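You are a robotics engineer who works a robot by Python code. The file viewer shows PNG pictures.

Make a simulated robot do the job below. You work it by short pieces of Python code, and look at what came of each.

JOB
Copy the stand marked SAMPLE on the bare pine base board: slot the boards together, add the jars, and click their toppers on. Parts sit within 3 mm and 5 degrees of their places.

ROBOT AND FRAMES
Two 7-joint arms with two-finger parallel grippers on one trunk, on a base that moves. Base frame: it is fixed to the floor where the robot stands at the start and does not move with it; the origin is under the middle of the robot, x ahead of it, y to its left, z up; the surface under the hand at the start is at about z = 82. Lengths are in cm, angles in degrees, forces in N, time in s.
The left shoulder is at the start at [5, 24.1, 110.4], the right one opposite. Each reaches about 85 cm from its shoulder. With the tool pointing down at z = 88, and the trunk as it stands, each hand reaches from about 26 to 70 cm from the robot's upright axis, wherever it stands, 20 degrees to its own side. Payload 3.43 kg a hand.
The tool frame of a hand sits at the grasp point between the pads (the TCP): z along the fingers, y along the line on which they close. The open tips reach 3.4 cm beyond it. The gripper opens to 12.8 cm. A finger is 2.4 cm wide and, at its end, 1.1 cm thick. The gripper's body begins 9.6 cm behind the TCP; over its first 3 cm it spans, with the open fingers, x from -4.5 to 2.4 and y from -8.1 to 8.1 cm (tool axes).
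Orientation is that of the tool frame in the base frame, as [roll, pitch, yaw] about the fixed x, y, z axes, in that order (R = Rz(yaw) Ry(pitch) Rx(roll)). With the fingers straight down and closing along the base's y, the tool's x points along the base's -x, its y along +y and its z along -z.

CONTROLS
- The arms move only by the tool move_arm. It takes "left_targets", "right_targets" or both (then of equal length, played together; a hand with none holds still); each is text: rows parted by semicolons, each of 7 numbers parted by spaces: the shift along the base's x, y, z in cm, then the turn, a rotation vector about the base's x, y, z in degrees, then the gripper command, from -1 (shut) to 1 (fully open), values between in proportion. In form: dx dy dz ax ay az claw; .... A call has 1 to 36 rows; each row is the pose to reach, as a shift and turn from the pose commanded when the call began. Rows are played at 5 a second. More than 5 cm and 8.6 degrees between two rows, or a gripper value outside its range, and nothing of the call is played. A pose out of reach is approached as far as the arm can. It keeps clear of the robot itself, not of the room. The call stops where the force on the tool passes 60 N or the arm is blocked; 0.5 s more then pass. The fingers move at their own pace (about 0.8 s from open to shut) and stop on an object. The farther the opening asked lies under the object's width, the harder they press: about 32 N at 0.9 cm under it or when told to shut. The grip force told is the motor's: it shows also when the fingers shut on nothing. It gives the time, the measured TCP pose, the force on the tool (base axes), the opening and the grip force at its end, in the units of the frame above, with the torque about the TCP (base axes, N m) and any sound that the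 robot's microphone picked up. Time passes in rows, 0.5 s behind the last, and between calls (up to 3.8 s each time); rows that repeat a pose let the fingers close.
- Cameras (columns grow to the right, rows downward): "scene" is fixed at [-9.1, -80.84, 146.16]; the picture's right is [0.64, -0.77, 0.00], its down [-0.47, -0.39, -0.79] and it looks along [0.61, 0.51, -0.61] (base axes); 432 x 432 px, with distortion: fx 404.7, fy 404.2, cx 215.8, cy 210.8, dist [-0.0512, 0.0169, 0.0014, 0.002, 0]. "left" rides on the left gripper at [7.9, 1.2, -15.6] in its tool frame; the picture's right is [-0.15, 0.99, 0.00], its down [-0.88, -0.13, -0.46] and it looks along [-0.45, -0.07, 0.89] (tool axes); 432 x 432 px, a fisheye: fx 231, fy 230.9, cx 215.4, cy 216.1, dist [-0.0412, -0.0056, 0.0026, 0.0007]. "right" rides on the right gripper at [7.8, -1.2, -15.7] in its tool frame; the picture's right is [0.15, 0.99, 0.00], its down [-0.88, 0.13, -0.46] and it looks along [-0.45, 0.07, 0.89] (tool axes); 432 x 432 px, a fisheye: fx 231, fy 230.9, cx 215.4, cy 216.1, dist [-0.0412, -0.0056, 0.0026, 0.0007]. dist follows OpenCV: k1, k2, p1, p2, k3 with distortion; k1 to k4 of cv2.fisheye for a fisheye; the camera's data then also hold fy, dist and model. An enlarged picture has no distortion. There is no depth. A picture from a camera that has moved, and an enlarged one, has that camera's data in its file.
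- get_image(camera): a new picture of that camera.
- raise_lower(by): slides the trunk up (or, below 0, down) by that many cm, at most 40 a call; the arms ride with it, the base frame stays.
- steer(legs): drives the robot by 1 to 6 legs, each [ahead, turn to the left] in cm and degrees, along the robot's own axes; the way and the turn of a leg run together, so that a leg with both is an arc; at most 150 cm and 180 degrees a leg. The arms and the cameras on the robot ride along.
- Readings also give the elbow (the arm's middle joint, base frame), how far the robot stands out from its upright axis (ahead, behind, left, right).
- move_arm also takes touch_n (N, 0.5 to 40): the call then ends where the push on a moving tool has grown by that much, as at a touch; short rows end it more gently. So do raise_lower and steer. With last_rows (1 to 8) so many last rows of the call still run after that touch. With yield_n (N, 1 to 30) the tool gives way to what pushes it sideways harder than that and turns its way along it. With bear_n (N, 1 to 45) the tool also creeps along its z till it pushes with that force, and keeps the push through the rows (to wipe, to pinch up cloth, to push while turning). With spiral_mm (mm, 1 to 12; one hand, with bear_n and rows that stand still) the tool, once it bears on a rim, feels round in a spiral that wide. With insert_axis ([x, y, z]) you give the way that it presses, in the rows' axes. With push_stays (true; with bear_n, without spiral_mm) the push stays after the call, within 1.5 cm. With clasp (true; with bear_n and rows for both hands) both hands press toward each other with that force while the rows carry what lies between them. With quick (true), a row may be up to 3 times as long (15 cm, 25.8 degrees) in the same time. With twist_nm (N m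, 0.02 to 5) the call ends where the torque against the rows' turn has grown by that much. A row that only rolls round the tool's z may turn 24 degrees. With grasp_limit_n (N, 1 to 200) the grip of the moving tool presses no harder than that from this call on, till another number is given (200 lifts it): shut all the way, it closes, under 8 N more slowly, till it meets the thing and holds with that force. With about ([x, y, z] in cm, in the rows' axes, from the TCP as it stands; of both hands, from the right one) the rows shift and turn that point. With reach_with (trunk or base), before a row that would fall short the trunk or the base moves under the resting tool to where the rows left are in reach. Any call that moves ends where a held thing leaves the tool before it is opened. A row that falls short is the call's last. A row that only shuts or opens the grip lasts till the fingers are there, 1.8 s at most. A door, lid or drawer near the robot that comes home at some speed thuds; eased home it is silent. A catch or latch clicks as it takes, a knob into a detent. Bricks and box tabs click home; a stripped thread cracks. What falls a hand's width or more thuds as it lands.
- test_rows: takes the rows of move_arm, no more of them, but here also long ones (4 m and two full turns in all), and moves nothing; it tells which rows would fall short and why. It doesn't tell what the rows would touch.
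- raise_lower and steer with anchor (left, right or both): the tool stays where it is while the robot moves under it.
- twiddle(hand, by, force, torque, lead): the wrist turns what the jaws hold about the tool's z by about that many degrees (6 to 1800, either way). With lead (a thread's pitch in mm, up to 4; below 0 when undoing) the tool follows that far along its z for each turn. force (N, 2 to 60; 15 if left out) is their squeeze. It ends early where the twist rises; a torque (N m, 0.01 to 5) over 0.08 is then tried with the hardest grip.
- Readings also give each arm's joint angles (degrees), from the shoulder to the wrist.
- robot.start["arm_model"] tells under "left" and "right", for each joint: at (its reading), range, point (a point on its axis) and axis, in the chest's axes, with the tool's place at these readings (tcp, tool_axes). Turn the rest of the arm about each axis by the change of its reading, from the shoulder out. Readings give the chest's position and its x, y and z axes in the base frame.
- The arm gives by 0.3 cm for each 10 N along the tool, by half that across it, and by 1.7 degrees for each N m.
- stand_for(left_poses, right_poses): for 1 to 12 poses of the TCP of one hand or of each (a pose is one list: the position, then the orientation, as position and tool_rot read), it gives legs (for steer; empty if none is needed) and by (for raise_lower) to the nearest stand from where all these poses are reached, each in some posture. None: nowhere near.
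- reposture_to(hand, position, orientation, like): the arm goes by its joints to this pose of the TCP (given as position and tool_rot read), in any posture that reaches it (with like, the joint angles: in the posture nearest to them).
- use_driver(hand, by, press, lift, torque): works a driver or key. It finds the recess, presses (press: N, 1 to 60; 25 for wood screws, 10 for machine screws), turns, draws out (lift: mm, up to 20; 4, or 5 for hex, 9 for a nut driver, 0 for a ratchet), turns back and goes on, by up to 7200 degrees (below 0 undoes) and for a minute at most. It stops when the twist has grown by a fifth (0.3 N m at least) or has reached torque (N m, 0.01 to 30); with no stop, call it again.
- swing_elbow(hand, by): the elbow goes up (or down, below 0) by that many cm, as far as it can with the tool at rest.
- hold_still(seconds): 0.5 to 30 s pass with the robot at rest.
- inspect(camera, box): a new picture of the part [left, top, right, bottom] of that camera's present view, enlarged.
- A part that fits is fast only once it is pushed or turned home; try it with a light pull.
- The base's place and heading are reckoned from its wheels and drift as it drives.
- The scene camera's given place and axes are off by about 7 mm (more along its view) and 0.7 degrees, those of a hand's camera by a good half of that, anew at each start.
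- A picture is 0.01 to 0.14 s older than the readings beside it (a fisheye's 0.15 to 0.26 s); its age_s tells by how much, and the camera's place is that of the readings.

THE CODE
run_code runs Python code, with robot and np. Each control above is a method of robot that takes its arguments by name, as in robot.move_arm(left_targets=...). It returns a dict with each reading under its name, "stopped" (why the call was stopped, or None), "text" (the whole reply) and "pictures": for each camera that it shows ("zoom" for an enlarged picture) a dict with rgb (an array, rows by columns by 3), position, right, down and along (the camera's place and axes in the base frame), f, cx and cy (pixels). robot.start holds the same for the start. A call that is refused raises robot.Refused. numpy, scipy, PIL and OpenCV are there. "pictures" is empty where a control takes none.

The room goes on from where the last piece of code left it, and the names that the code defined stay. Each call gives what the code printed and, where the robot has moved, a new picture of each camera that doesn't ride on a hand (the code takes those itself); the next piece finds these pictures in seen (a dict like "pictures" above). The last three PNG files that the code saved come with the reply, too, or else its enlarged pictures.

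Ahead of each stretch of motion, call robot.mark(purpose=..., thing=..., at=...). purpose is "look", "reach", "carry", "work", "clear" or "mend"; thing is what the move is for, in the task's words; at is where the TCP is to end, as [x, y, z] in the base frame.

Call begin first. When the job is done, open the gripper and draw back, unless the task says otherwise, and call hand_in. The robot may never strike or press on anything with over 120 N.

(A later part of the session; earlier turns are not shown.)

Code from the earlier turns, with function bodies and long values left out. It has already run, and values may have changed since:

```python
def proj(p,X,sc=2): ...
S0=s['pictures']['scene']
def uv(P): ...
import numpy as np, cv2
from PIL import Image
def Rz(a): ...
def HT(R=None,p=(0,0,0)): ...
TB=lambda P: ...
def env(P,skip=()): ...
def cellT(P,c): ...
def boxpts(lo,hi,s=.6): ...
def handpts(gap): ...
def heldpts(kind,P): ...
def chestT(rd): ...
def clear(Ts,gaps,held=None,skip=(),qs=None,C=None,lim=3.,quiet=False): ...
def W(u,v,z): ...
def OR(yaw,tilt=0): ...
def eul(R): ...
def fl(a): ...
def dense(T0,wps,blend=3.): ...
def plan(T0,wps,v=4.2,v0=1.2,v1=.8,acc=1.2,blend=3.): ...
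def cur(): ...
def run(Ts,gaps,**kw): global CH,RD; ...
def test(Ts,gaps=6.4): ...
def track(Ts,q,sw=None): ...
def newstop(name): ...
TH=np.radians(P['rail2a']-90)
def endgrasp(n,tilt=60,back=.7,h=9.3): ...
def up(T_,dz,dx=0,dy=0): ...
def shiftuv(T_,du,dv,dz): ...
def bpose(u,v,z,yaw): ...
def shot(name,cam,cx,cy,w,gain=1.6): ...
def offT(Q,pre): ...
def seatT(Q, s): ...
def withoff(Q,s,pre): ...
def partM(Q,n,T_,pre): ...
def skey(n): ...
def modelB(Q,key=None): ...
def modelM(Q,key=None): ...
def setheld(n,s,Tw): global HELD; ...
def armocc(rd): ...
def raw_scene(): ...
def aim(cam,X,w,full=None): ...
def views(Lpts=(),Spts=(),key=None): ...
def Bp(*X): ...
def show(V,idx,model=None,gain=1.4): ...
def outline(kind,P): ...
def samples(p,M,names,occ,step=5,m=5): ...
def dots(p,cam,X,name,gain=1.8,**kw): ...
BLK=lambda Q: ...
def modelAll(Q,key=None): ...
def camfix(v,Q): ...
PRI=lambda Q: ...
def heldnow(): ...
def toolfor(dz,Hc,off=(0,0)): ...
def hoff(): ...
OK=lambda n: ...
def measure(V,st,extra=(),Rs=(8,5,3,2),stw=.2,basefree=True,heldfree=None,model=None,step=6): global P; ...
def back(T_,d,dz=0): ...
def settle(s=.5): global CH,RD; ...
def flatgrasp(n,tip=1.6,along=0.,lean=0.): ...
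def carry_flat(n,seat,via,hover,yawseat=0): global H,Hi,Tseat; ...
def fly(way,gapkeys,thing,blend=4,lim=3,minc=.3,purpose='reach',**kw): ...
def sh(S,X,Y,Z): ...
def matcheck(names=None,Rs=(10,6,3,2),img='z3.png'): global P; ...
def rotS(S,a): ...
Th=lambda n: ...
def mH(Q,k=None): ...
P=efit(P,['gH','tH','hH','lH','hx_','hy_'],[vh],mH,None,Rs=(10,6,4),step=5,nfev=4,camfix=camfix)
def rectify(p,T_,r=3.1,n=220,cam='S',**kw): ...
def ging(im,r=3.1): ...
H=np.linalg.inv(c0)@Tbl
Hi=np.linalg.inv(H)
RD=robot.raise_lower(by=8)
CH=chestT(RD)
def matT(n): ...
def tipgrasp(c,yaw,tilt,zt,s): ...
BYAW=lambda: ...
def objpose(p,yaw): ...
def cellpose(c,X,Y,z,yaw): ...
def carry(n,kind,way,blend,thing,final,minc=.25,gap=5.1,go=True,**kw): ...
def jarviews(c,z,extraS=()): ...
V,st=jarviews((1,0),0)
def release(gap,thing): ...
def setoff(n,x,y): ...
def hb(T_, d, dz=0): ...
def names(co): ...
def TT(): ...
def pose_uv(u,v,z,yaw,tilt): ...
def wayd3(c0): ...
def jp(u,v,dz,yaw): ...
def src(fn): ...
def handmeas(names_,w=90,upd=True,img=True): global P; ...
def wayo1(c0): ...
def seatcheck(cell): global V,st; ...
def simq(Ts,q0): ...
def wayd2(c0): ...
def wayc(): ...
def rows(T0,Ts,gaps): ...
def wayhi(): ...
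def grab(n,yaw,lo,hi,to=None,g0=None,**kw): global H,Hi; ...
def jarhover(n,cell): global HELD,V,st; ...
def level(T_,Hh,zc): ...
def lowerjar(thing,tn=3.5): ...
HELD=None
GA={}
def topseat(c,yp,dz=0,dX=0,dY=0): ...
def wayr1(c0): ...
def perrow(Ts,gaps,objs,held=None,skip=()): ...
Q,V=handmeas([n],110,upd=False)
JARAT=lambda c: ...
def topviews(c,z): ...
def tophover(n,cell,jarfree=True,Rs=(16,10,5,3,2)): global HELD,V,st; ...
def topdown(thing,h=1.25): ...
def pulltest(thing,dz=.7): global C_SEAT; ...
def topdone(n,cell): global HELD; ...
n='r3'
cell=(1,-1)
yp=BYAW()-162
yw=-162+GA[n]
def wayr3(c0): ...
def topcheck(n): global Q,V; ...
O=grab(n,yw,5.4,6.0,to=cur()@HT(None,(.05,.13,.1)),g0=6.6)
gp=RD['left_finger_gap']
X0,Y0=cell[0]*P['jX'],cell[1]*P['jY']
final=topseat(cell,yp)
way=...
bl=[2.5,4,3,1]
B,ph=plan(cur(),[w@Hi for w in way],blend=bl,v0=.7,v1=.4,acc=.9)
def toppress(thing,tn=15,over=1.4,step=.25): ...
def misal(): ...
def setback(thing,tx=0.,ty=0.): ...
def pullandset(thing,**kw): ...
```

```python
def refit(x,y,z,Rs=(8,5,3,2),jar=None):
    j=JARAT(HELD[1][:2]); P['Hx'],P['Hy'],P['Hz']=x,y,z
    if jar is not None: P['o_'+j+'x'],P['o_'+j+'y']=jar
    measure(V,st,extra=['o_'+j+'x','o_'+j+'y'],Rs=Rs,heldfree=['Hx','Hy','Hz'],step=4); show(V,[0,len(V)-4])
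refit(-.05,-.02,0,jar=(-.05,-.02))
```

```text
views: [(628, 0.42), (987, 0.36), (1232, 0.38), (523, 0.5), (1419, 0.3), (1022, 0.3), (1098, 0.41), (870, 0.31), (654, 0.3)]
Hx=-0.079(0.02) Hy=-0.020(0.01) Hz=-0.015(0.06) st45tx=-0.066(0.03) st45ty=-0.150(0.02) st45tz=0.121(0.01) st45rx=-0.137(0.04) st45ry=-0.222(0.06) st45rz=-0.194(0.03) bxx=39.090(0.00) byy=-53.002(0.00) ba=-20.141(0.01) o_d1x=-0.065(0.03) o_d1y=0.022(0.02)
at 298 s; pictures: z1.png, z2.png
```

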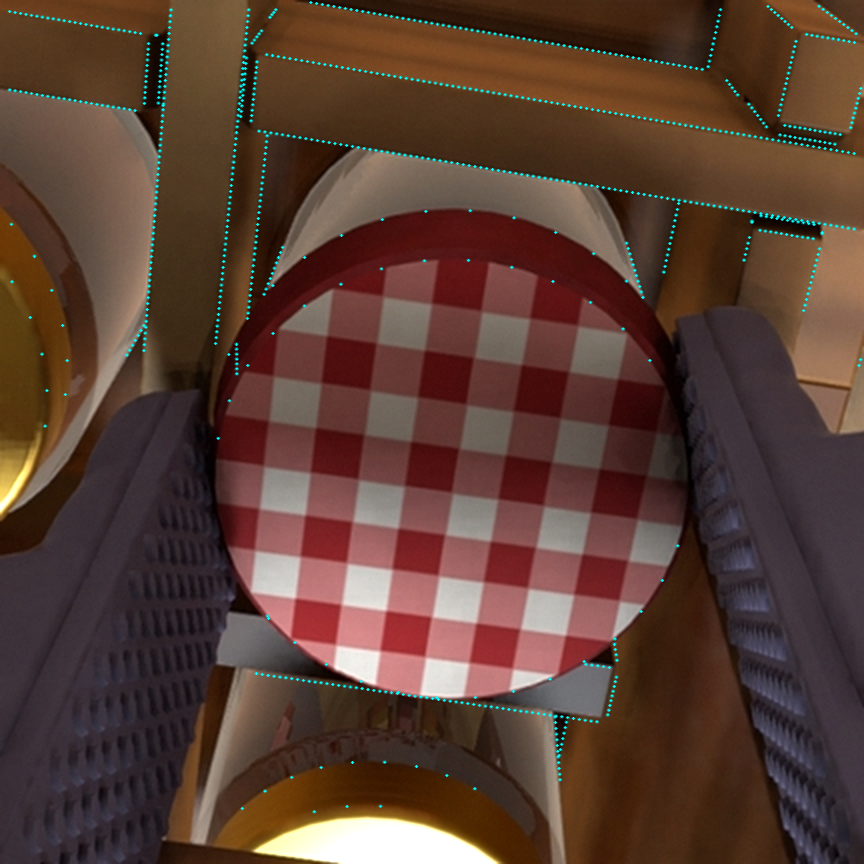

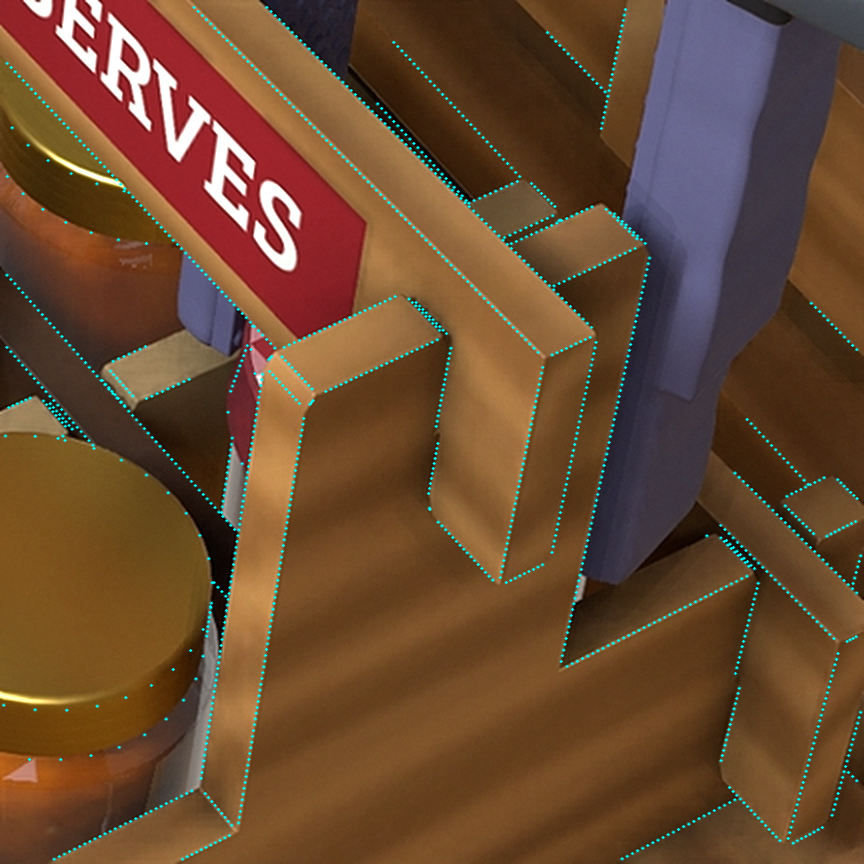

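```python
topdone(n,cell)
n='y1'; cell=(1,0); yp=BYAW()-180; yw=-90+GA[n]
G=tipgrasp(matT(n)[:3,3],yw,0,.4,0)
def wayy1(c0): return [sh(c0,.4,0,3.2),sh(c0,2.6,4,4.0),rotS(sh(c0,5.2,18,4.0),12),up(G,4.5),G]
gk=[6.3,6.3,6.3,6.6,7.4,7.4]; bl=[1.5,2.2,4,2.5]
c0=cur(); A,ph=plan(c0,wayy1(c0),blend=bl,v0=1.,v1=.5,acc=1.1); print(len(A)); cl=clear(A,np.interp(ph,range(6),gk),lim=4); r_=test(A)
pr=perrow(A,np.interp(ph,range(6),gk),['end2','sign','end1','r1','r3','o3']); p2=perrow(A,np.interp(ph,range(6),gk),['ledge','sheets','sample'])
assert pr[1:].min()>1.1 and p2.min()>2
release(6.3,'red topper')
fly(wayy1(cur()),gk,'yellow topper',blend=bl,lim=1.,minc=.15); settle()
topcheck(n);
```

```text
16
clearance: [(0.24, 'fingers', 'r3', 0), (0.38, 'fingers', 'mat', 15), (0.7, 'fingers', 'end1', 0), (0.72, 'fingers', 'y1', 15), (0.74, 'fingers', 'o3', 0), (0.78, 'fingers', 'sign', 0), (0.86, 'fingers', 'd1', 0), (1.39, 'fingers', 'table', 15), (2.24, 'fingers', 'sample', 6), (2.47, 'fingers', 'end2', 5)]
every row is in reach
['end2', 'sign', 'end1', 'r1', 'r3', 'o3'] [0.24, 1.45, 2.61, 2.69, 2.62, 2.47, 4.54, 4.91, 7.74, 9, 9, 9, 9, 9, 9, 9]
['ledge', 'sheets', 'sample'] [6.45, 6.13, 5.06, 4.35, 3.76, 3.18, 2.24, 3.55, 4.91, 4.73, 4.53, 3.82, 3.37, 4.09, 5.02, 4.88]
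t 298.4 stopped None | pos [40.03, -61.2, 94.03] uv [ 60.94 -40.43  94.03] rot [179.8, 0.0, -2.1] F [0.3, 0.9, 0.7] M [0.04, -0.03, 0.0] gap 6.31 grip 0.0
   q [96.4, 3.1, -106.2, 54.7, 104.5, -80.7, -81.2] elbow [ 52.51 -11.6  121.89] chest [2.67, -18.4, 119.05]
    ["left joints allow a turn about the tool's z of: [90.0, -260.0]"]
   off aim (tool axes):  [-0.05  0.09  0.14] [-0. -0.  0.]
16 rows
clearance: [(0.07, 'fingers', 'r3', 0), (0.38, 'fingers', 'mat', 15), (0.67, 'fingers', 'o3', 0), (0.69, 'fingers', 'end1', 0), (0.7, 'fingers', 'd1', 0), (0.72, 'fingers', 'y1', 15), (0.77, 'fingers', 'sign', 0)]
every row is in reach
Traceback (most recent call last):
  File "code149", line 10, in <module>
    fly(wayy1(cur()),gk,'yellow topper',blend=bl,lim=1.,minc=.15); settle()
    ~~~^^^^^^^^^^^^^^^^^^^^^^^^^^^^^^^^^^^^^^^^^^^^^^^^^^^^^^^^^^
  File "code68", line 8, in fly
    assert 'every row' in r_['text'] and (not cl or cl[0][0]>minc)
           ^^^^^^^^^^^^^^^^^^^^^^^^^^^^^^^^^^^^^^^^^^^^^^^^^^^^^^^
AssertionError
at 298 s; pictures: scene
```

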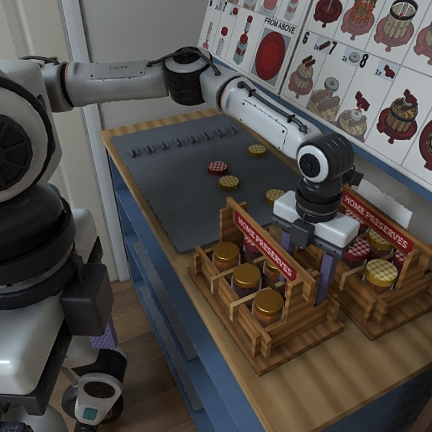

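```python
def wayy1(c0): return [sh(c0,.1,.1,3.4),sh(c0,2.6,4,4.2),rotS(sh(c0,5.0,18,4.2),12),up(G,4.5),G]
fly(wayy1(cur()),gk,'yellow topper',blend=bl,lim=1.,minc=.1); settle()
topcheck(n);
```

```text
16 rows
clearance: [(0.14, 'fingers', 'r3', 0), (0.38, 'fingers', 'mat', 15), (0.54, 'fingers', 'end1', 0), (0.62, 'fingers', 'sign', 0), (0.66, 'fingers', 'o3', 0), (0.72, 'fingers', 'y1', 15), (0.77, 'fingers', 'd1', 0)]
every row is in reach
t 302.3 stopped None | pos [66.56, -22.21, 86.65] uv [69.92  5.86 86.65] rot [-179.6, 0.0, 59.5] F [0.1, 0.1, -0.1] M [0.01, 0.01, -0.04] gap 7.61 grip 0.0
   q [100.8, 73.9, -119.8, 90.9, 93.2, -70.8, -53.6] elbow [ 48.02  23.98 120.15] chest [2.68, -18.41, 119.26]
    ["left joints allow a turn about the tool's z of: [120.0, -220.0]"]
   off aim (tool axes):  [ 0.14 -0.06  0.1 ] [0.4  0.   0.25]
settled by [0.02 0.01 0.  ] [ 0. -0. -0.] F [0.3, 0.2, -0.3]
off [ 0.16 -0.04  0.1 ]
views: [(64, 0.57)]
y1x=66.576(0.02) y1y=-22.368(0.02)
y1 uv [70.    5.73] moved [0.04 0.01]
topper in hand [-0.15  0.11  3.7   1.  ]
gingham -7.0 -7.0
at 303 s; pictures: scene, z1.png
```

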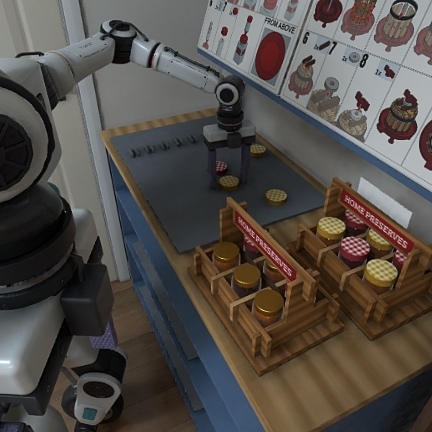

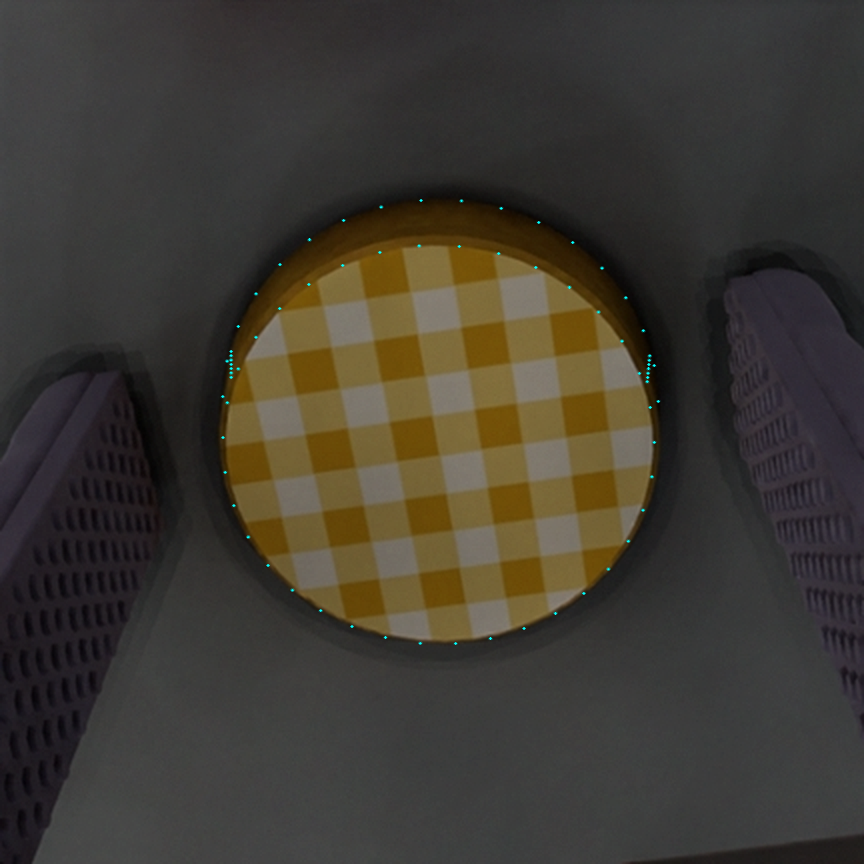

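```python
robot.mark(purpose='reach',thing='yellow topper',at=fl(cur()[:3,3]))
O=grab(n,yw,5.4,6.0,to=cur()@HT(None,(-.1,.08,-.03)),g0=6.6); gp=RD['left_finger_gap']
X0,Y0=cell[0]*P['jX'],cell[1]*P['jY']; final=topseat(cell,yp)
way=[jp(69.6,5.2,4.,yw),cellpose(cell,8.,22,10.3,yp+28),cellpose(cell,7.9,9,10.3,yp),cellpose(cell,X0+1.6,Y0+1.2,10.2,yp),cellpose(cell,X0+.5,Y0,10.0,yp)]; bl=[2.5,4,3,1]
B,ph=plan(cur(),[w@Hi for w in way],blend=bl,v0=.7,v1=.4,acc=.9); pr=perrow(B,gp,['end2','sign','end1','r1','r3'],held=('top',H),skip=[n]); p2=perrow(B,gp,['ledge','sheets','sample'],held=('top',H),skip=[n])
assert p2.min()>2 and pr[:-2].min()>1.2
carry(n,'top',way,bl,'yellow topper',final,gap=gp)
tophover(n,cell)
```

```text
t 303.8 stopped None | pos [66.55, -22.38, 86.94] uv [69.98  5.7  86.94] rot [-179.6, 0.0, 59.5] F [-0.1, 0.5, -0.7] M [0.01, 0.01, -0.02] gap 5.71 grip 31.8
   q [100.7, 73.6, -119.6, 90.7, 93.3, -70.9, -53.5] elbow [ 48.27  24.   120.07] chest [2.68, -18.41, 119.26]
    ["left joints allow a turn about the tool's z of: [120.0, -220.0]"]
   off aim (tool axes):  [-0.07 -0.02 -0.26] [ 0. -0. -0.]
part in hand [0.02 0.   3.99] centred by -0.03927200672922789
['end2', 'sign', 'end1', 'r1', 'r3'] [9, 9, 9, 9, 9, 9, 9, 9, 9, 7.29, 5.21, 2.89, 1.94, 1.92, 1.88, 1.85, 1.48, 0.94]
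['ledge', 'sheets', 'sample'] [4.98, 4.22, 3.76, 4.23, 5.08, 5.26, 5.57, 6.05, 6.56, 6.8, 6.44, 4.83, 3.7, 3.93, 4.69, 5.32, 6.0, 6.47]
18 rows
clearance: [(0.94, 'held', 'sign', 16), (1.85, 'held', 'r1', 14), (2.01, 'held', 'end2', 11), (2.1, 'held', 'o3', 16), (2.13, 'held', 'r3', 16), (2.21, 'fingers', 'r3', 16), (2.27, 'fingers', 'r1', 16), (2.31, 'held', 'd2', 14), (2.35, 'fingers', 'sign', 16)]
at the seat clearance: [(0.01, 'fingers', 'r3', 0), (0.02, 'fingers', 'r1', 0), (0.45, 'fingers', 'd1', 0), (0.45, 'fingers', 'd2', 0), (0.65, 'fingers', 'o3', 0), (1.44, 'fingers', 'div2', 0), (1.49, 'fingers', 'div1', 0)]
every row is in reach
t 307.8 stopped None | pos [42.93, -54.56, 97.62] uv [ 60.98 -33.19  97.62] rot [-179.8, -0.1, -20.2] F [-0.1, -0.8, 1.0] M [0.01, -0.01, 0.02] gap 5.71 grip 32.0
   q [102.6, 18.2, -106.1, 75.3, 104.7, -81.7, -94.5] elbow [ 55.01  -3.91 125.02] chest [2.67, -18.43, 119.05]
    ["left joints allow a turn about the tool's z of: [70.0, -280.0]"]
   off aim (tool axes):  [0.01 0.12 0.05] [-0.2   0.1  -0.19]
settled by [0.   0.01 0.  ] [-0.1  0.   0. ] F [0.1, -0.5, -0.5]
by arm [np.float64(0.51), np.float64(-0.13), np.float64(3.0)] [-0.    0.01  1.  ] jar was 0.03 0.04
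views: [(664, 0.28), (1072, 0.26), (861, 0.3), (1202, 0.36), (1586, 0.29), (881, 0.34), (1105, 0.36), (872, 0.34), (654, 0.29)]
Hx=0.426(0.02) Hy=0.013(0.02) Hz=3.092(0.05) st46tx=-0.156(0.03) st46ty=-0.041(0.02) st46tz=0.023(0.01) st46rx=-0.148(0.04) st46ry=-0.143(0.05) st46rz=-0.162(0.03) bxx=39.088(0.00) byy=-53.005(0.00) ba=-20.133(0.02) o_o3x=0.074(0.02) o_o3y=0.000(0.02)
at 308 s; pictures: scene, z1.png, z2.png
```

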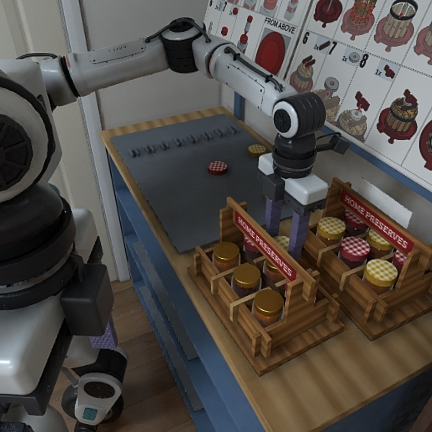

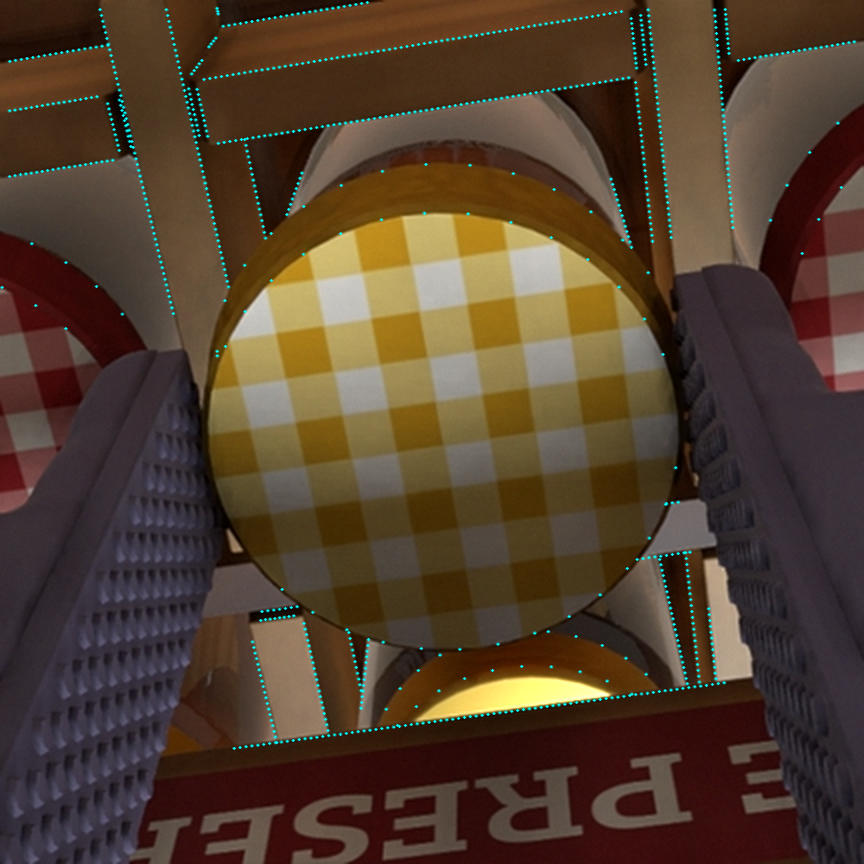

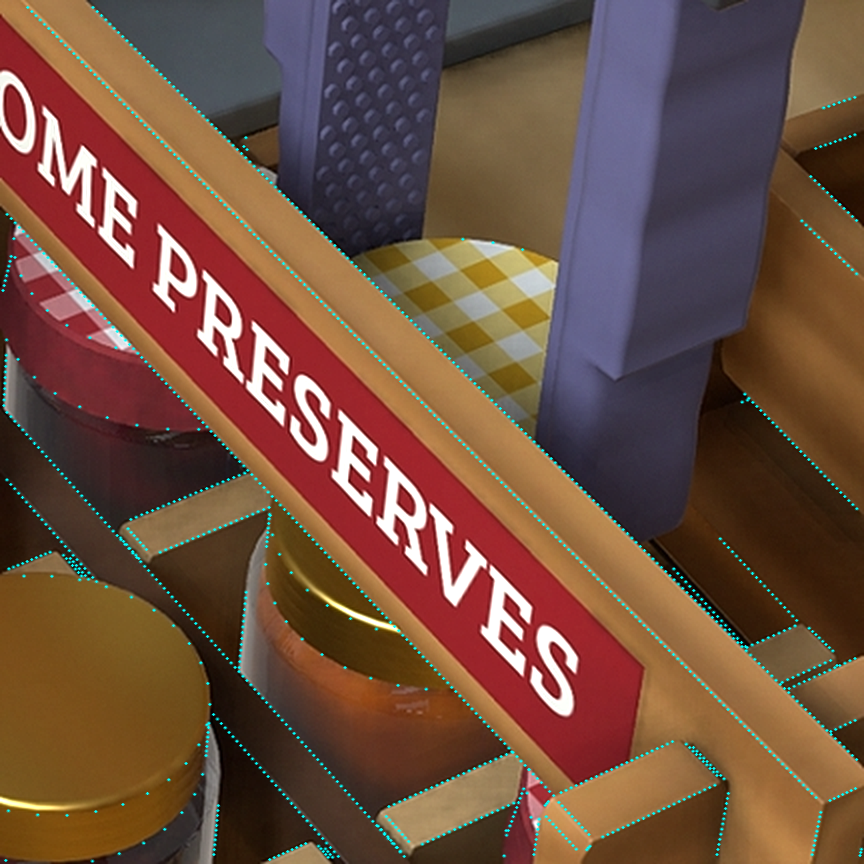

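```python
def tophover(n,cell,jarfree=True,Rs=(16,10,5,3,2),init=None):
    global HELD,V,st
    HELD=(n,(cell[0],cell[1],1)); O_=np.linalg.inv(TB(P))@cur()@H; j=JARAT(cell)
    a=O_[0,3]-cell[0]*P['jX'],O_[1,3]-cell[1]*P['jY'],O_[2,3]-P['zTo']; P['Ha']=P['Hb']=P['Hc']=0.
    P['Hx'],P['Hy'],P['Hz']=a if init is None else init
    print('by arm',np.round(a,2),O_[:3,2],'jar was',round(P['o_'+j+'x'],2),round(P['o_'+j+'y'],2))
    V,st=topviews(cell,O_[2,3]); measure(V,st,extra=['o_'+j+'x','o_'+j+'y'] if jarfree else [],Rs=Rs,heldfree=['Hx','Hy','Hz'],step=4); show(V,[0,len(V)-4])
def jo(cell): j=JARAT(cell); return P['o_'+j+'x'],P['o_'+j+'y']
def downandpress(thing):
    topdown(thing,h=1.3)
    tophover(n,cell,Rs=(14,9,5,3,2),init=(*jo(cell),1.25))
    if misal()<.2:
        print('SNAP',toppress(thing))
        tophover(n,cell,Rs=(14,9,5,3,2),init=(*jo(cell),0))
downandpress('yellow topper')
```

```text
clearance: [(0.42, 'fingers', 'r3', 2), (0.62, 'fingers', 'r1', 2)]
t 309.2 stopped None | pos [42.66, -54.41, 95.73] uv [ 60.67 -33.15  95.73] rot [-179.8, -0.1, -20.2] F [-0.1, -0.1, -0.9] M [-0.02, 0.0, -0.03] gap 5.71 grip 32.3
   q [100.9, 18.2, -106.6, 76.2, 103.3, -80.0, -93.5] elbow [ 55.5   -4.04 124.09] chest [2.68, -18.43, 119.05]
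    ["left joints allow a turn about the tool's z of: [80.0, -280.0]"]
   off aim (tool axes):  [ 0.05 -0.05  0.1 ] [ 0.1 -0.   0. ]
settled by [-0.02  0.    0.02] [ 0. -0.  0.] F [-0.3, 0.2, 0.0]
by arm [ 0.19 -0.09  1.13] [-0.  0.  1.] jar was 0.07 0.0
views: [(673, 0.26), (1048, 0.24), (851, 0.29), (1091, 0.39), (1484, 0.28), (982, 0.34), (1100, 0.35), (871, 0.34), (651, 0.3)]
Hx=0.032(0.01) Hy=-0.019(0.02) Hz=1.281(0.03) st47tx=-0.118(0.03) st47ty=0.030(0.02) st47tz=-0.065(0.01) st47rx=-0.138(0.04) st47ry=-0.191(0.06) st47rz=-0.181(0.03) bxx=39.087(0.00) byy=-53.007(0.00) ba=-20.133(0.01) o_o3x=0.065(0.02) o_o3y=-0.003(0.01)
misalignment 0.037
t 312.4 stopped stopped in row 11 (left hand): the force on the tool changed by as much as was asked; the commanded pose now lies on the row's line, as far along as the tool got | pos [42.59, -54.38, 94.51] uv [ 60.6  -33.15  94.51] rot [-179.6, -0.1, -20.1] F [0.9, -0.2, 2.6] M [0.08, -0.02, -0.02] gap 5.71 grip 31.7
   q [99.3, 17.9, -106.5, 75.8, 102.0, -79.5, -93.5] elbow [ 55.31  -4.22 123.56] chest [2.65, -18.41, 119.03]
    ["left joints allow a turn about the tool's z of: [80.0, -280.0]", 'heard: snap', "stopped in row 11 (left hand): the force on the tool changed by as much as was asked; the commanded pose now lies on the row's line, as far along as the tool got"]
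   off aim (tool axes):  [-0.08 -0.   -1.36] [ 0.2 -0.  -0.1]
rows 11 went -1.24 of -1.28
SNAP True
by arm [ 0.14 -0.06 -0.11] [-0. -0.  1.] jar was 0.06 -0.0
views: [(758, 0.33), (993, 0.34), (825, 0.32), (1066, 0.42), (1444, 0.3), (1018, 0.34), (1106, 0.35), (872, 0.31), (650, 0.27)]
Hx=0.068(0.01) Hy=-0.003(0.01) Hz=0.000(0.03) st48tx=-0.167(0.02) st48ty=-0.092(0.02) st48tz=-0.116(0.01) st48rx=-0.251(0.04) st48ry=-0.076(0.05) st48rz=-0.187(0.03) bxx=39.088(0.00) byy=-53.007(0.00) ba=-20.132(0.01) o_o3x=0.067(0.03) o_o3y=0.001(0.02)
at 312 s; pictures: scene, z1.png, z2.png
```

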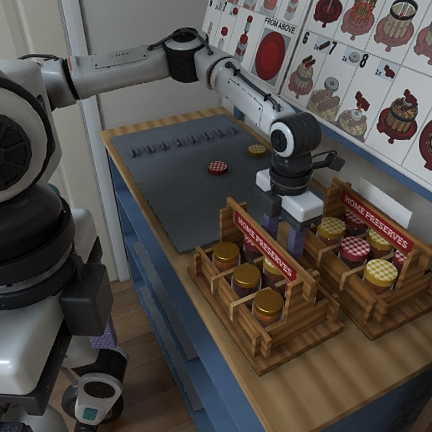

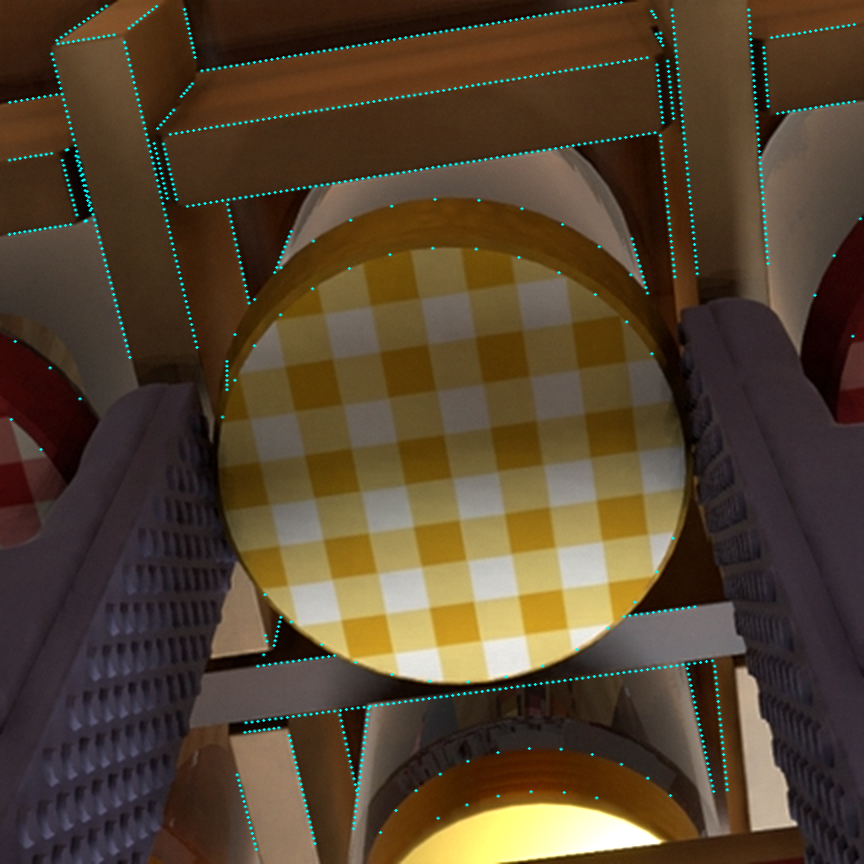

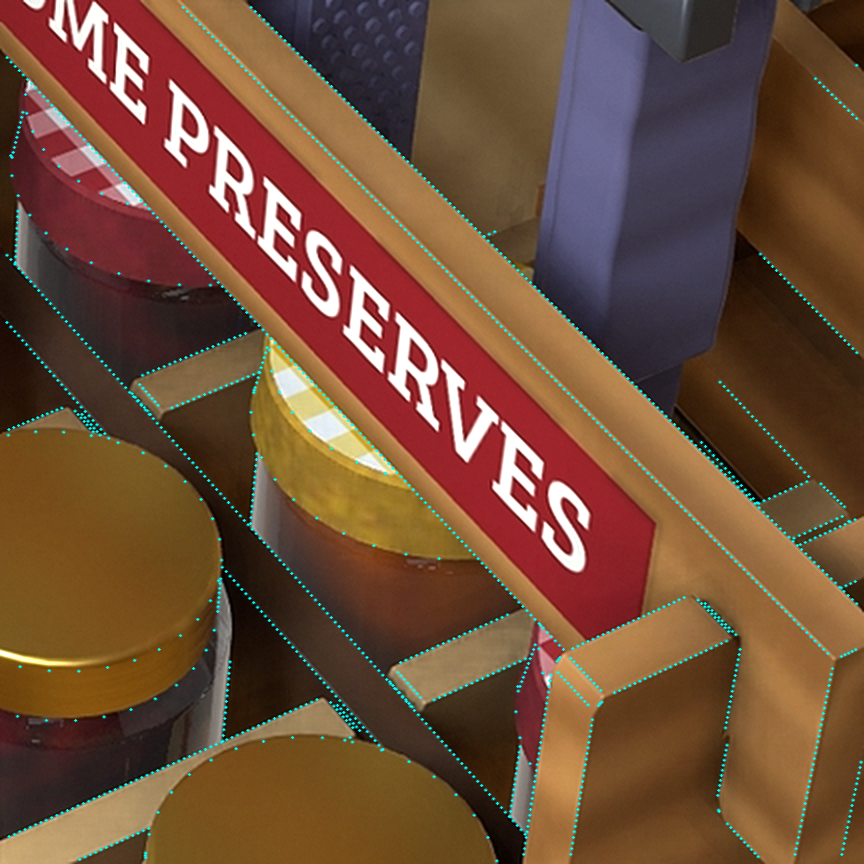

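```python
print('FAST',pullandset('yellow topper'))
tophover(n,cell,Rs=(14,9,5,3,2),init=(*jo(cell),0))
# y2's pattern from an earlier scene picture is not kept: look at what is visible now
p=aim('scene',[P['y2x'],P['y2y'],P['zm']+1],72,S0); Image.fromarray(np.clip(p['rgb']*1.6,0,255).astype(np.uint8)).save('z3.png')
im=rectify(S0,HT(Rz(np.degrees(TH)),(P['y2x'],P['y2y'],P['zm']+P['hTo']))); print('y2 from S0',ging(im))
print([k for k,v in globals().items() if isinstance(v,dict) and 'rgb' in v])
```

```text
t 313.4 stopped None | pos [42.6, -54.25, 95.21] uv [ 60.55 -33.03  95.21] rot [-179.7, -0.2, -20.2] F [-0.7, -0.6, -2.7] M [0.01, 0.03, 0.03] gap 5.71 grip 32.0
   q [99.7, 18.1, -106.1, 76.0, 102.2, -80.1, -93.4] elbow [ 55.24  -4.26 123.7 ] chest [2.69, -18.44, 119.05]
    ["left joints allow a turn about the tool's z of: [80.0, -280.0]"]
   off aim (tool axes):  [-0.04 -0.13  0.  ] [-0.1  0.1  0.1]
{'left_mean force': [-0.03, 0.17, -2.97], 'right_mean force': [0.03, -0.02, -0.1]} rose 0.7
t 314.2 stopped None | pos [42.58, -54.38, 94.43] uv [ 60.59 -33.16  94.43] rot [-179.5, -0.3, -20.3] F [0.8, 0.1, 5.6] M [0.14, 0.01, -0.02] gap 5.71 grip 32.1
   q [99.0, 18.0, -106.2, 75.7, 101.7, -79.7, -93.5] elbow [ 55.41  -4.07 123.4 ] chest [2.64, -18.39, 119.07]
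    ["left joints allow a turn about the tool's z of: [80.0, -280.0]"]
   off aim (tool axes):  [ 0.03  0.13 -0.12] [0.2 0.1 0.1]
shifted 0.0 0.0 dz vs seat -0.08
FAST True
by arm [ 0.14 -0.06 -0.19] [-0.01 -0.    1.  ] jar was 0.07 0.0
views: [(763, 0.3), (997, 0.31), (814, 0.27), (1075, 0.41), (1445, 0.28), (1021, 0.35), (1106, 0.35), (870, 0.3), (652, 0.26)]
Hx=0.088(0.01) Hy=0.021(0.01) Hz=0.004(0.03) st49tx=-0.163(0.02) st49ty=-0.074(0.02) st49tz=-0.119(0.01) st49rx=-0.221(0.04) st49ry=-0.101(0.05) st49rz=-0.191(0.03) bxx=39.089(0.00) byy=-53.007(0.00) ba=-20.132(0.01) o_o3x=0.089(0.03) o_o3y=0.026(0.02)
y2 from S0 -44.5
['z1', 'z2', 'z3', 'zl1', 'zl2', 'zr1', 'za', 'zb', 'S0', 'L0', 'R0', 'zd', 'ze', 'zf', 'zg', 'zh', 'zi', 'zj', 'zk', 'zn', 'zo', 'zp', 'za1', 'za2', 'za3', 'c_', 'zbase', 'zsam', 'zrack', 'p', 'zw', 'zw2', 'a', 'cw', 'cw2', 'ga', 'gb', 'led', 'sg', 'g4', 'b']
at 314 s; pictures: scene, z1.png, z2.png, z3.png
```

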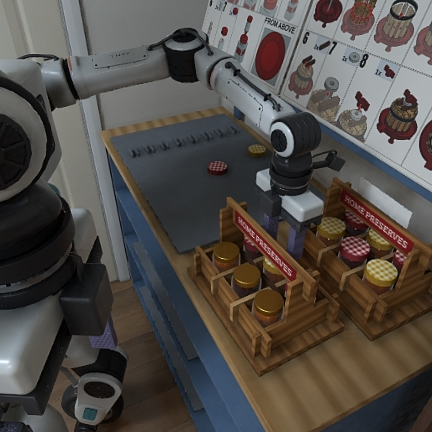

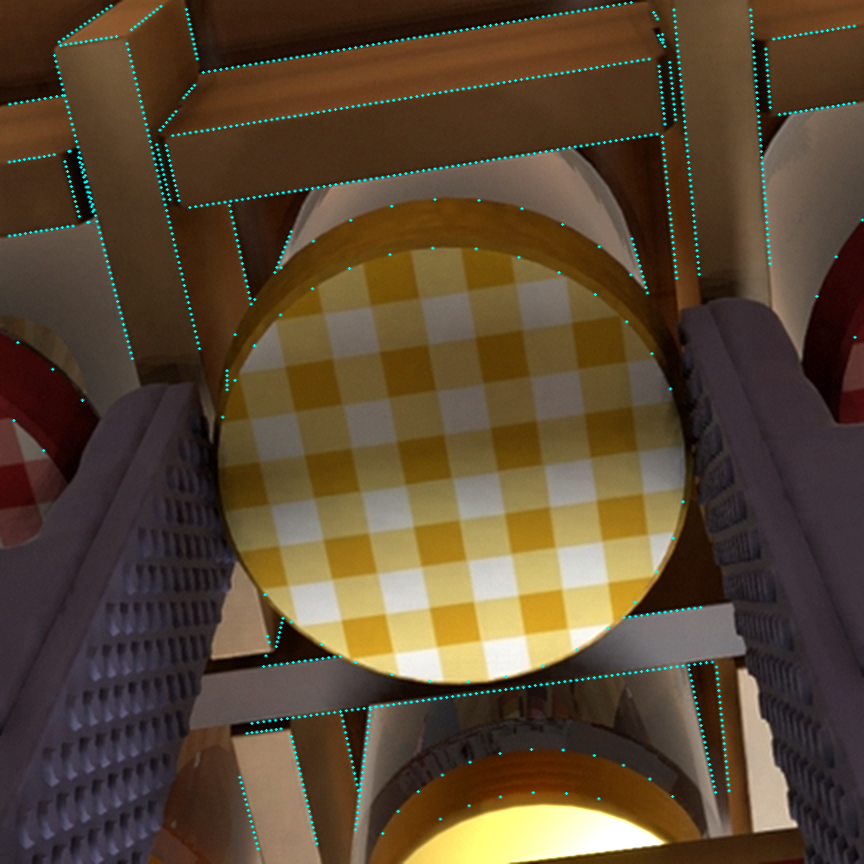

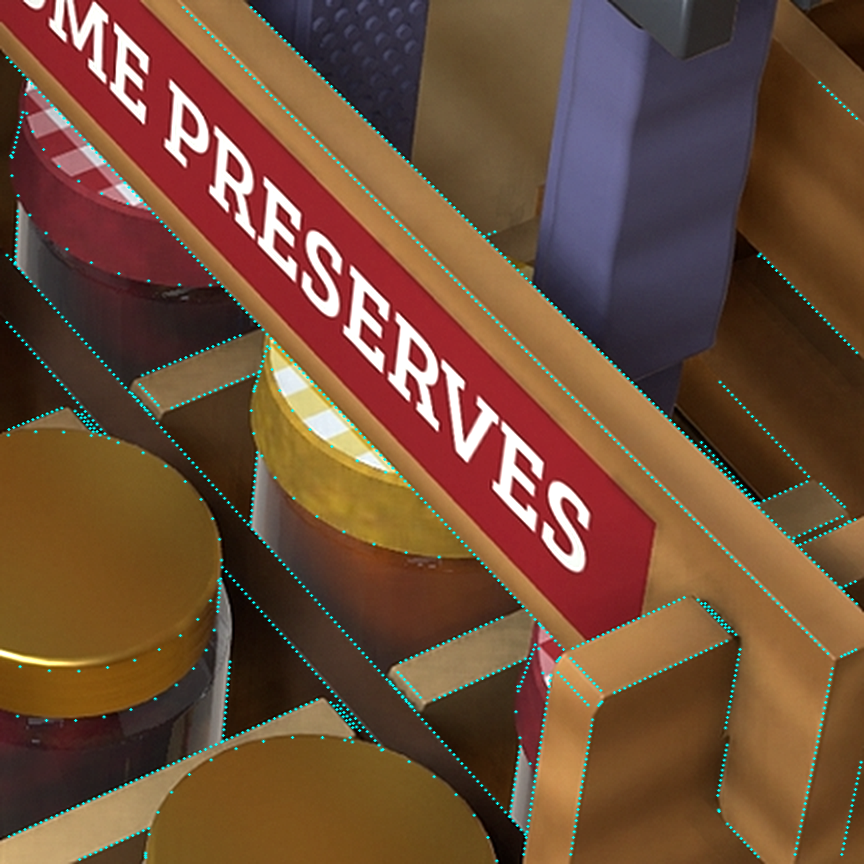

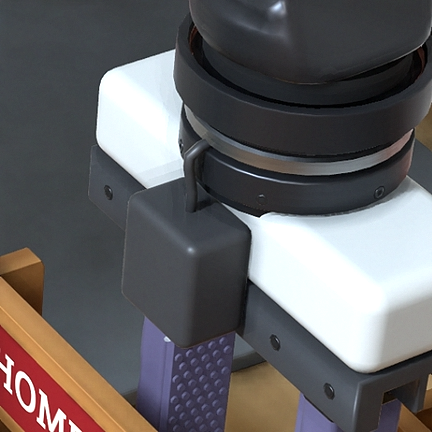

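```python
ims=[]
for k,v in list(globals().items()):
    if isinstance(v,dict) and 'rgb' in v and np.linalg.norm(np.array(v['position'])-np.array(S0['position']))<.5:
        q=proj(camfix(dict(p=v,cam='S',old=True),P),np.array([[P['y2x'],P['y2y'],P['zm']+1.4]]),1)[0]
        if 30<q[0]<400 and 30<q[1]<400 and v['f']>700:
            im=rectify(v,HT(Rz(np.degrees(TH)),(P['y2x'],P['y2y'],P['zm']+P['hTo']))); print(k,round(v['f']),ging(im)); ims.append(im)
Image.fromarray(np.clip(np.concatenate(ims[:6],1)*1.6,0,255).astype(np.uint8)).save('z1.png')
```

```text
z1 956 -44.5
zf 1088 -44.5
zh 858 -44.5
zsam 956 -44.5
p 2416 9.0
zw2 1447 -44.5
at 314 s; pictures: z1.png
```

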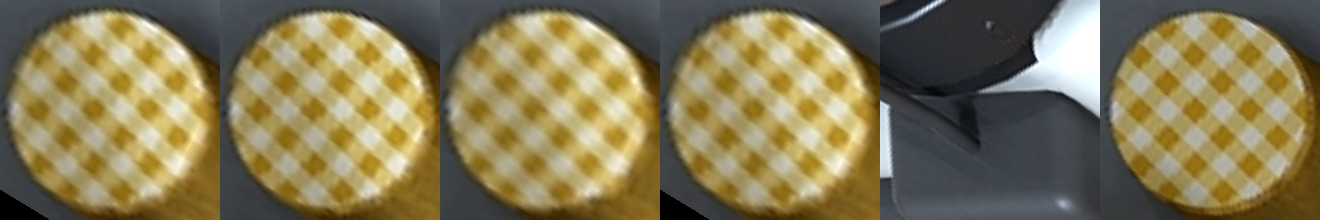

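```python
topdone(n,cell); GA['y2']=45.5
for nn,cell_,sg_,opts in (('y3',(-1,1),1,[(36,.6),(36,.85),(40,.75)]),('y2',(-1,-1),-1,[(14,.2),(17,.3),(20,.4)])):
  for tilt,s in opts:
    zt=.3+1.2*np.sin(np.radians(tilt))
    for ph_ in (23,27):
        yw=sg_*ph_+GA[nn]
        G=tipgrasp(matT(nn)[:3,3],yw,tilt,zt,s); Hh=np.linalg.inv(G)@objpose(matT(nn)[:3,3],yw)
        cl=clear([G,hb(G,1.5,2.5)],7.4,lim=4,skip=[nn,'mat','table'],quiet=True)
        F=topseat(cell_,BYAW()+sg_*ph_)@np.linalg.inv(Hh)
        c2=clear([F,up(F,1.3),sh(F,-.5,0,3)],6.3,lim=1.1,skip=[JARAT(cell_)],quiet=True); print(nn,tilt,s,ph_,'yw',yw,[(c[0],c[1],c[2]) for c in cl],'|',[(c[0],c[2]) for c in c2])
```

```text
y3 36 0.6 23 yw 4.0 [(3.36, 'body', 'ledge'), (3.65, 'wrist', 'ledge')] | [(0.49, 'end2'), (0.57, 'd3'), (0.58, 'sign')]
y3 36 0.6 27 yw 8.0 [(3.3, 'body', 'ledge'), (3.54, 'wrist', 'ledge')] | [(0.36, 'sign'), (0.69, 'd3'), (0.74, 'end2')]
y3 36 0.85 23 yw 4.0 [(3.3, 'body', 'ledge'), (3.4, 'wrist', 'ledge')] | [(0.26, 'end2'), (0.35, 'sign'), (0.71, 'd3')]
y3 36 0.85 27 yw 8.0 [(3.26, 'body', 'ledge'), (3.29, 'wrist', 'ledge')] | [(0.14, 'sign'), (0.51, 'end2'), (0.86, 'd3')]
y3 40 0.75 23 yw 4.0 [] | [(0.4, 'end2'), (0.49, 'sign'), (0.63, 'd3')]
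y3 40 0.75 27 yw 8.0 [] | [(0.27, 'sign'), (0.65, 'end2'), (0.76, 'd3')]
y2 14 0.2 23 yw 22.5 [(2.58, 'wrist', 'ledge'), (2.69, 'wrist', 'sheets'), (3.08, 'body', 'ledge')] | [(0.45, 'd3'), (0.68, 'end1'), (0.82, 'sign')]
y2 14 0.2 27 yw 18.5 [(2.73, 'wrist', 'ledge'), (2.84, 'wrist', 'sheets'), (3.2, 'body', 'ledge')] | [(0.57, 'd3'), (0.58, 'sign'), (0.92, 'end1')]
y2 17 0.3 23 yw 22.5 [(3.64, 'body', 'ledge'), (3.74, 'wrist', 'ledge'), (3.84, 'wrist', 'sheets')] | [(0.49, 'd3'), (0.61, 'end1'), (0.84, 'sign')]
y2 17 0.3 27 yw 18.5 [(3.8, 'body', 'ledge'), (3.93, 'wrist', 'ledge')] | [(0.59, 'sign'), (0.63, 'd3'), (0.85, 'end1')]
y2 20 0.4 23 yw 22.5 [] | [(0.53, 'end1'), (0.54, 'd3'), (0.76, 'sign')]
y2 20 0.4 27 yw 18.5 [] | [(0.54, 'sign'), (0.68, 'd3'), (0.78, 'end1')]
at 314 s; pictures: none, as the robot has not moved
```

```python
n='y3'; cell=(-1,1); yp=BYAW()+23; yw=23+GA[n]; tilt,s=36,.6; zt=.33+1.2*np.sin(np.radians(tilt))
G=tipgrasp(matT(n)[:3,3],yw,tilt,zt,s); pre=hb(G,2.2,2.6); print(uv(G[:3,3]),uv(pre[:3,3]))
def wayy3(c0): return [sh(c0,.1,0,3.2),sh(c0,3.2,4,4.2),rotS(sh(c0,4.8,14,4.0),25),pose_uv(67,5,95,-70,5),pose_uv(74,16,92.5,-8,28),pre,G]
gk=[6.15,6.15,6.15,6.15,7,7.4,7.4,7.4]; bl=[1.5,2.2,4,5,4,1.2]
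c0=cur(); A,ph=plan(c0,wayy3(c0),blend=bl,v0=1.,v1=.5,acc=1.1); gs=np.interp(ph,range(8),gk); print(len(A))
qs=simq(A,RD['left_joint angles']); print(clear(A,gs,lim=4,qs=list(qs[:,:7]),C=CH,quiet=True)); r_=test(A)
pr=perrow(A,gs,['end2','sign','end1','r1','r3','y1']); p2=perrow(A,gs,['ledge','sheets','sample'])
O=objpose(matT(n)[:3,3],yw); Hh=np.linalg.inv(G)@O; Hhi=np.linalg.inv(Hh); X0,Y0=cell[0]*P['jX'],cell[1]*P['jY']
def wayc(): return [jp(84.8,18.1,2.2,yw),jp(75,11,6,yw+4),jp(60,-9,10.5,yp+3),cellpose(cell,-8.2,15,10.3,yp+3),cellpose(cell,-8.1,Y0,10.3,yp),cellpose(cell,X0-.55,Y0-.05,10.0,yp)]
blc=[1.2,3,4,3,1.8]
B,ph=plan(G,[w@Hhi for w in wayc()],blend=blc,v0=.7,v1=.4,acc=.9); print(len(B)); clear(B[1:],5.7,held=('top',Hh),skip=[n],lim=3)
test([A[i] for i in range(2,len(A),3)]+[G]+list(B)+[topseat(cell,yp,-1.4)@Hhi]);
```

```text
[[85.05 18.13 86.74]] [[82.85 17.98 89.34]]
31
[(0.3, 'fingers', 'mat', 30), (0.47, 'fingers', 'r3', 0), (0.49, 'fingers', 'y1', 0), (0.57, 'fingers', 'r1', 0), (0.71, 'fingers', 'y3', 30), (1.06, 'fingers', 'd1', 0), (1.09, 'fingers', 'o3', 0), (1.18, 'fingers', 'd2', 0), (1.31, 'fingers', 'table', 30), (2.0, 'fingers', 'sign', 0), (2.66, 'fingers', 'end2', 3), (2.77, 'fingers', 'div2', 0), (2.83, 'fingers', 'div1', 0), (3.35, 'fingers', 'rail2', 0), (3.5, 'fingers', 'spine', 0), (3.64, 'forearm', 'ledge', 30), (3.64, 'wrist', 'ledge', 30), (3.68, 'body', 'ledge', 28)]
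every row is in reach
['end2', 'sign', 'end1', 'r1', 'r3', 'y1'] [0.47, 2.27, 2.96, 2.66, 3.02, 3.56, 4.8, 5.36, 6.51, 8.32, 9, 9, 9, 9, 9, 9, 9, 9, 9, 9, 9, 9, 9, 9, 9, 9, 9, 9, 9, 9, 9]
['ledge', 'sheets', 'sample'] [8.18, 7.86, 6.31, 5.39, 4.7, 4.08, 4.05, 5.25, 6.52, 7.02, 7.23, 6.96, 6.82, 6.81, 6.83, 6.46, 6.2, 6.03, 5.94, 5.98, 6.14, 6.42, 6.81, 7.07, 7.02, 6.85, 5.86, 4.34, 3.68, 4.18, 3.64]
20
clearance: [(0.57, 'held', 'end2', 18), (0.75, 'fingers', 'sign', 18), (0.92, 'fingers', 'end2', 18), (1.0, 'held', 'sign', 18), (2.1, 'held', 'o1', 18), (2.25, 'held', 'mat', 0), (2.42, 'fingers', 'o1', 18), (2.5, 'held', 'r1', 18), (2.55, 'fingers', 'mat', 0), (2.6, 'fingers', 'd3', 18)]
every row is in reach
at 314 s; pictures: scene
```

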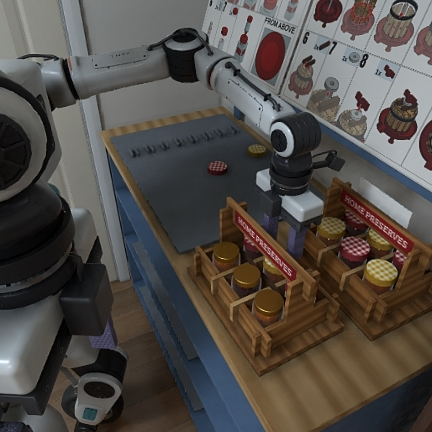

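```python
robot.mark(purpose='clear',thing='yellow topper',at=fl(cur()[:3,3])); run([up(cur(),.25)],6.15)
fly(wayy3(cur()),gk,'yellow topper',blend=bl,lim=1.,minc=.1); settle()
topcheck(n);
shot('z2.png','scene',257,150,72,1.6);
```

```text
t 315.0 stopped None | pos [42.57, -54.4, 94.44] uv [ 60.59 -33.18  94.44] rot [-179.5, -0.3, -20.3] F [0.9, -0.1, -0.4] M [-0.03, -0.04, -0.02] gap 6.14 grip 0.0
   q [99.1, 18.0, -106.1, 75.8, 101.7, -79.7, -93.4] elbow [ 55.33  -4.05 123.53] chest [2.67, -18.43, 119.04]
    ["left joints allow a turn about the tool's z of: [80.0, -280.0]"]
   off aim (tool axes):  [-0.    0.02  0.24] [-0.  0.  0.]
31 rows
clearance: [(0.3, 'fingers', 'mat', 30), (0.47, 'fingers', 'r3', 0), (0.51, 'fingers', 'y1', 0), (0.59, 'fingers', 'r1', 0), (0.71, 'fingers', 'y3', 30)]
every row is in reach
t 321.6 stopped None | pos [85.27, -16.92, 86.74] uv [85.03 18.11 86.74] rot [179.6, 36.4, 160.9] F [0.2, -0.6, 0.1] M [0.0, -0.01, 0.01] gap 7.29 grip 0.0
   q [96.3, 80.6, -122.5, 79.2, 66.4, -35.5, 49.2] elbow [ 45.96  26.55 118.66] chest [2.62, -18.47, 118.82]
    ["left joints allow a turn about the tool's z of: [220.0, -120.0]"]
   off aim (tool axes):  [ 0.02 -0.02 -0.02] [-0.49 -0.4  -0.12]
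settled by [-0.03  0.03  0.01] [ 0.16 -0.    0.08] F [0.1, 0.0, 0.0]
off [ 0.04 -0.   -0.05]
views: [(75, 0.51)]
y3x=86.509(0.02) y3y=-17.304(0.02)
y3 uv [86.32 18.25] moved [-0.13  0.02]
topper in hand [1.18 0.01 3.85 1.  ]
gingham -19.0 -19.0
at 322 s; pictures: scene, z1.png, z2.png
```

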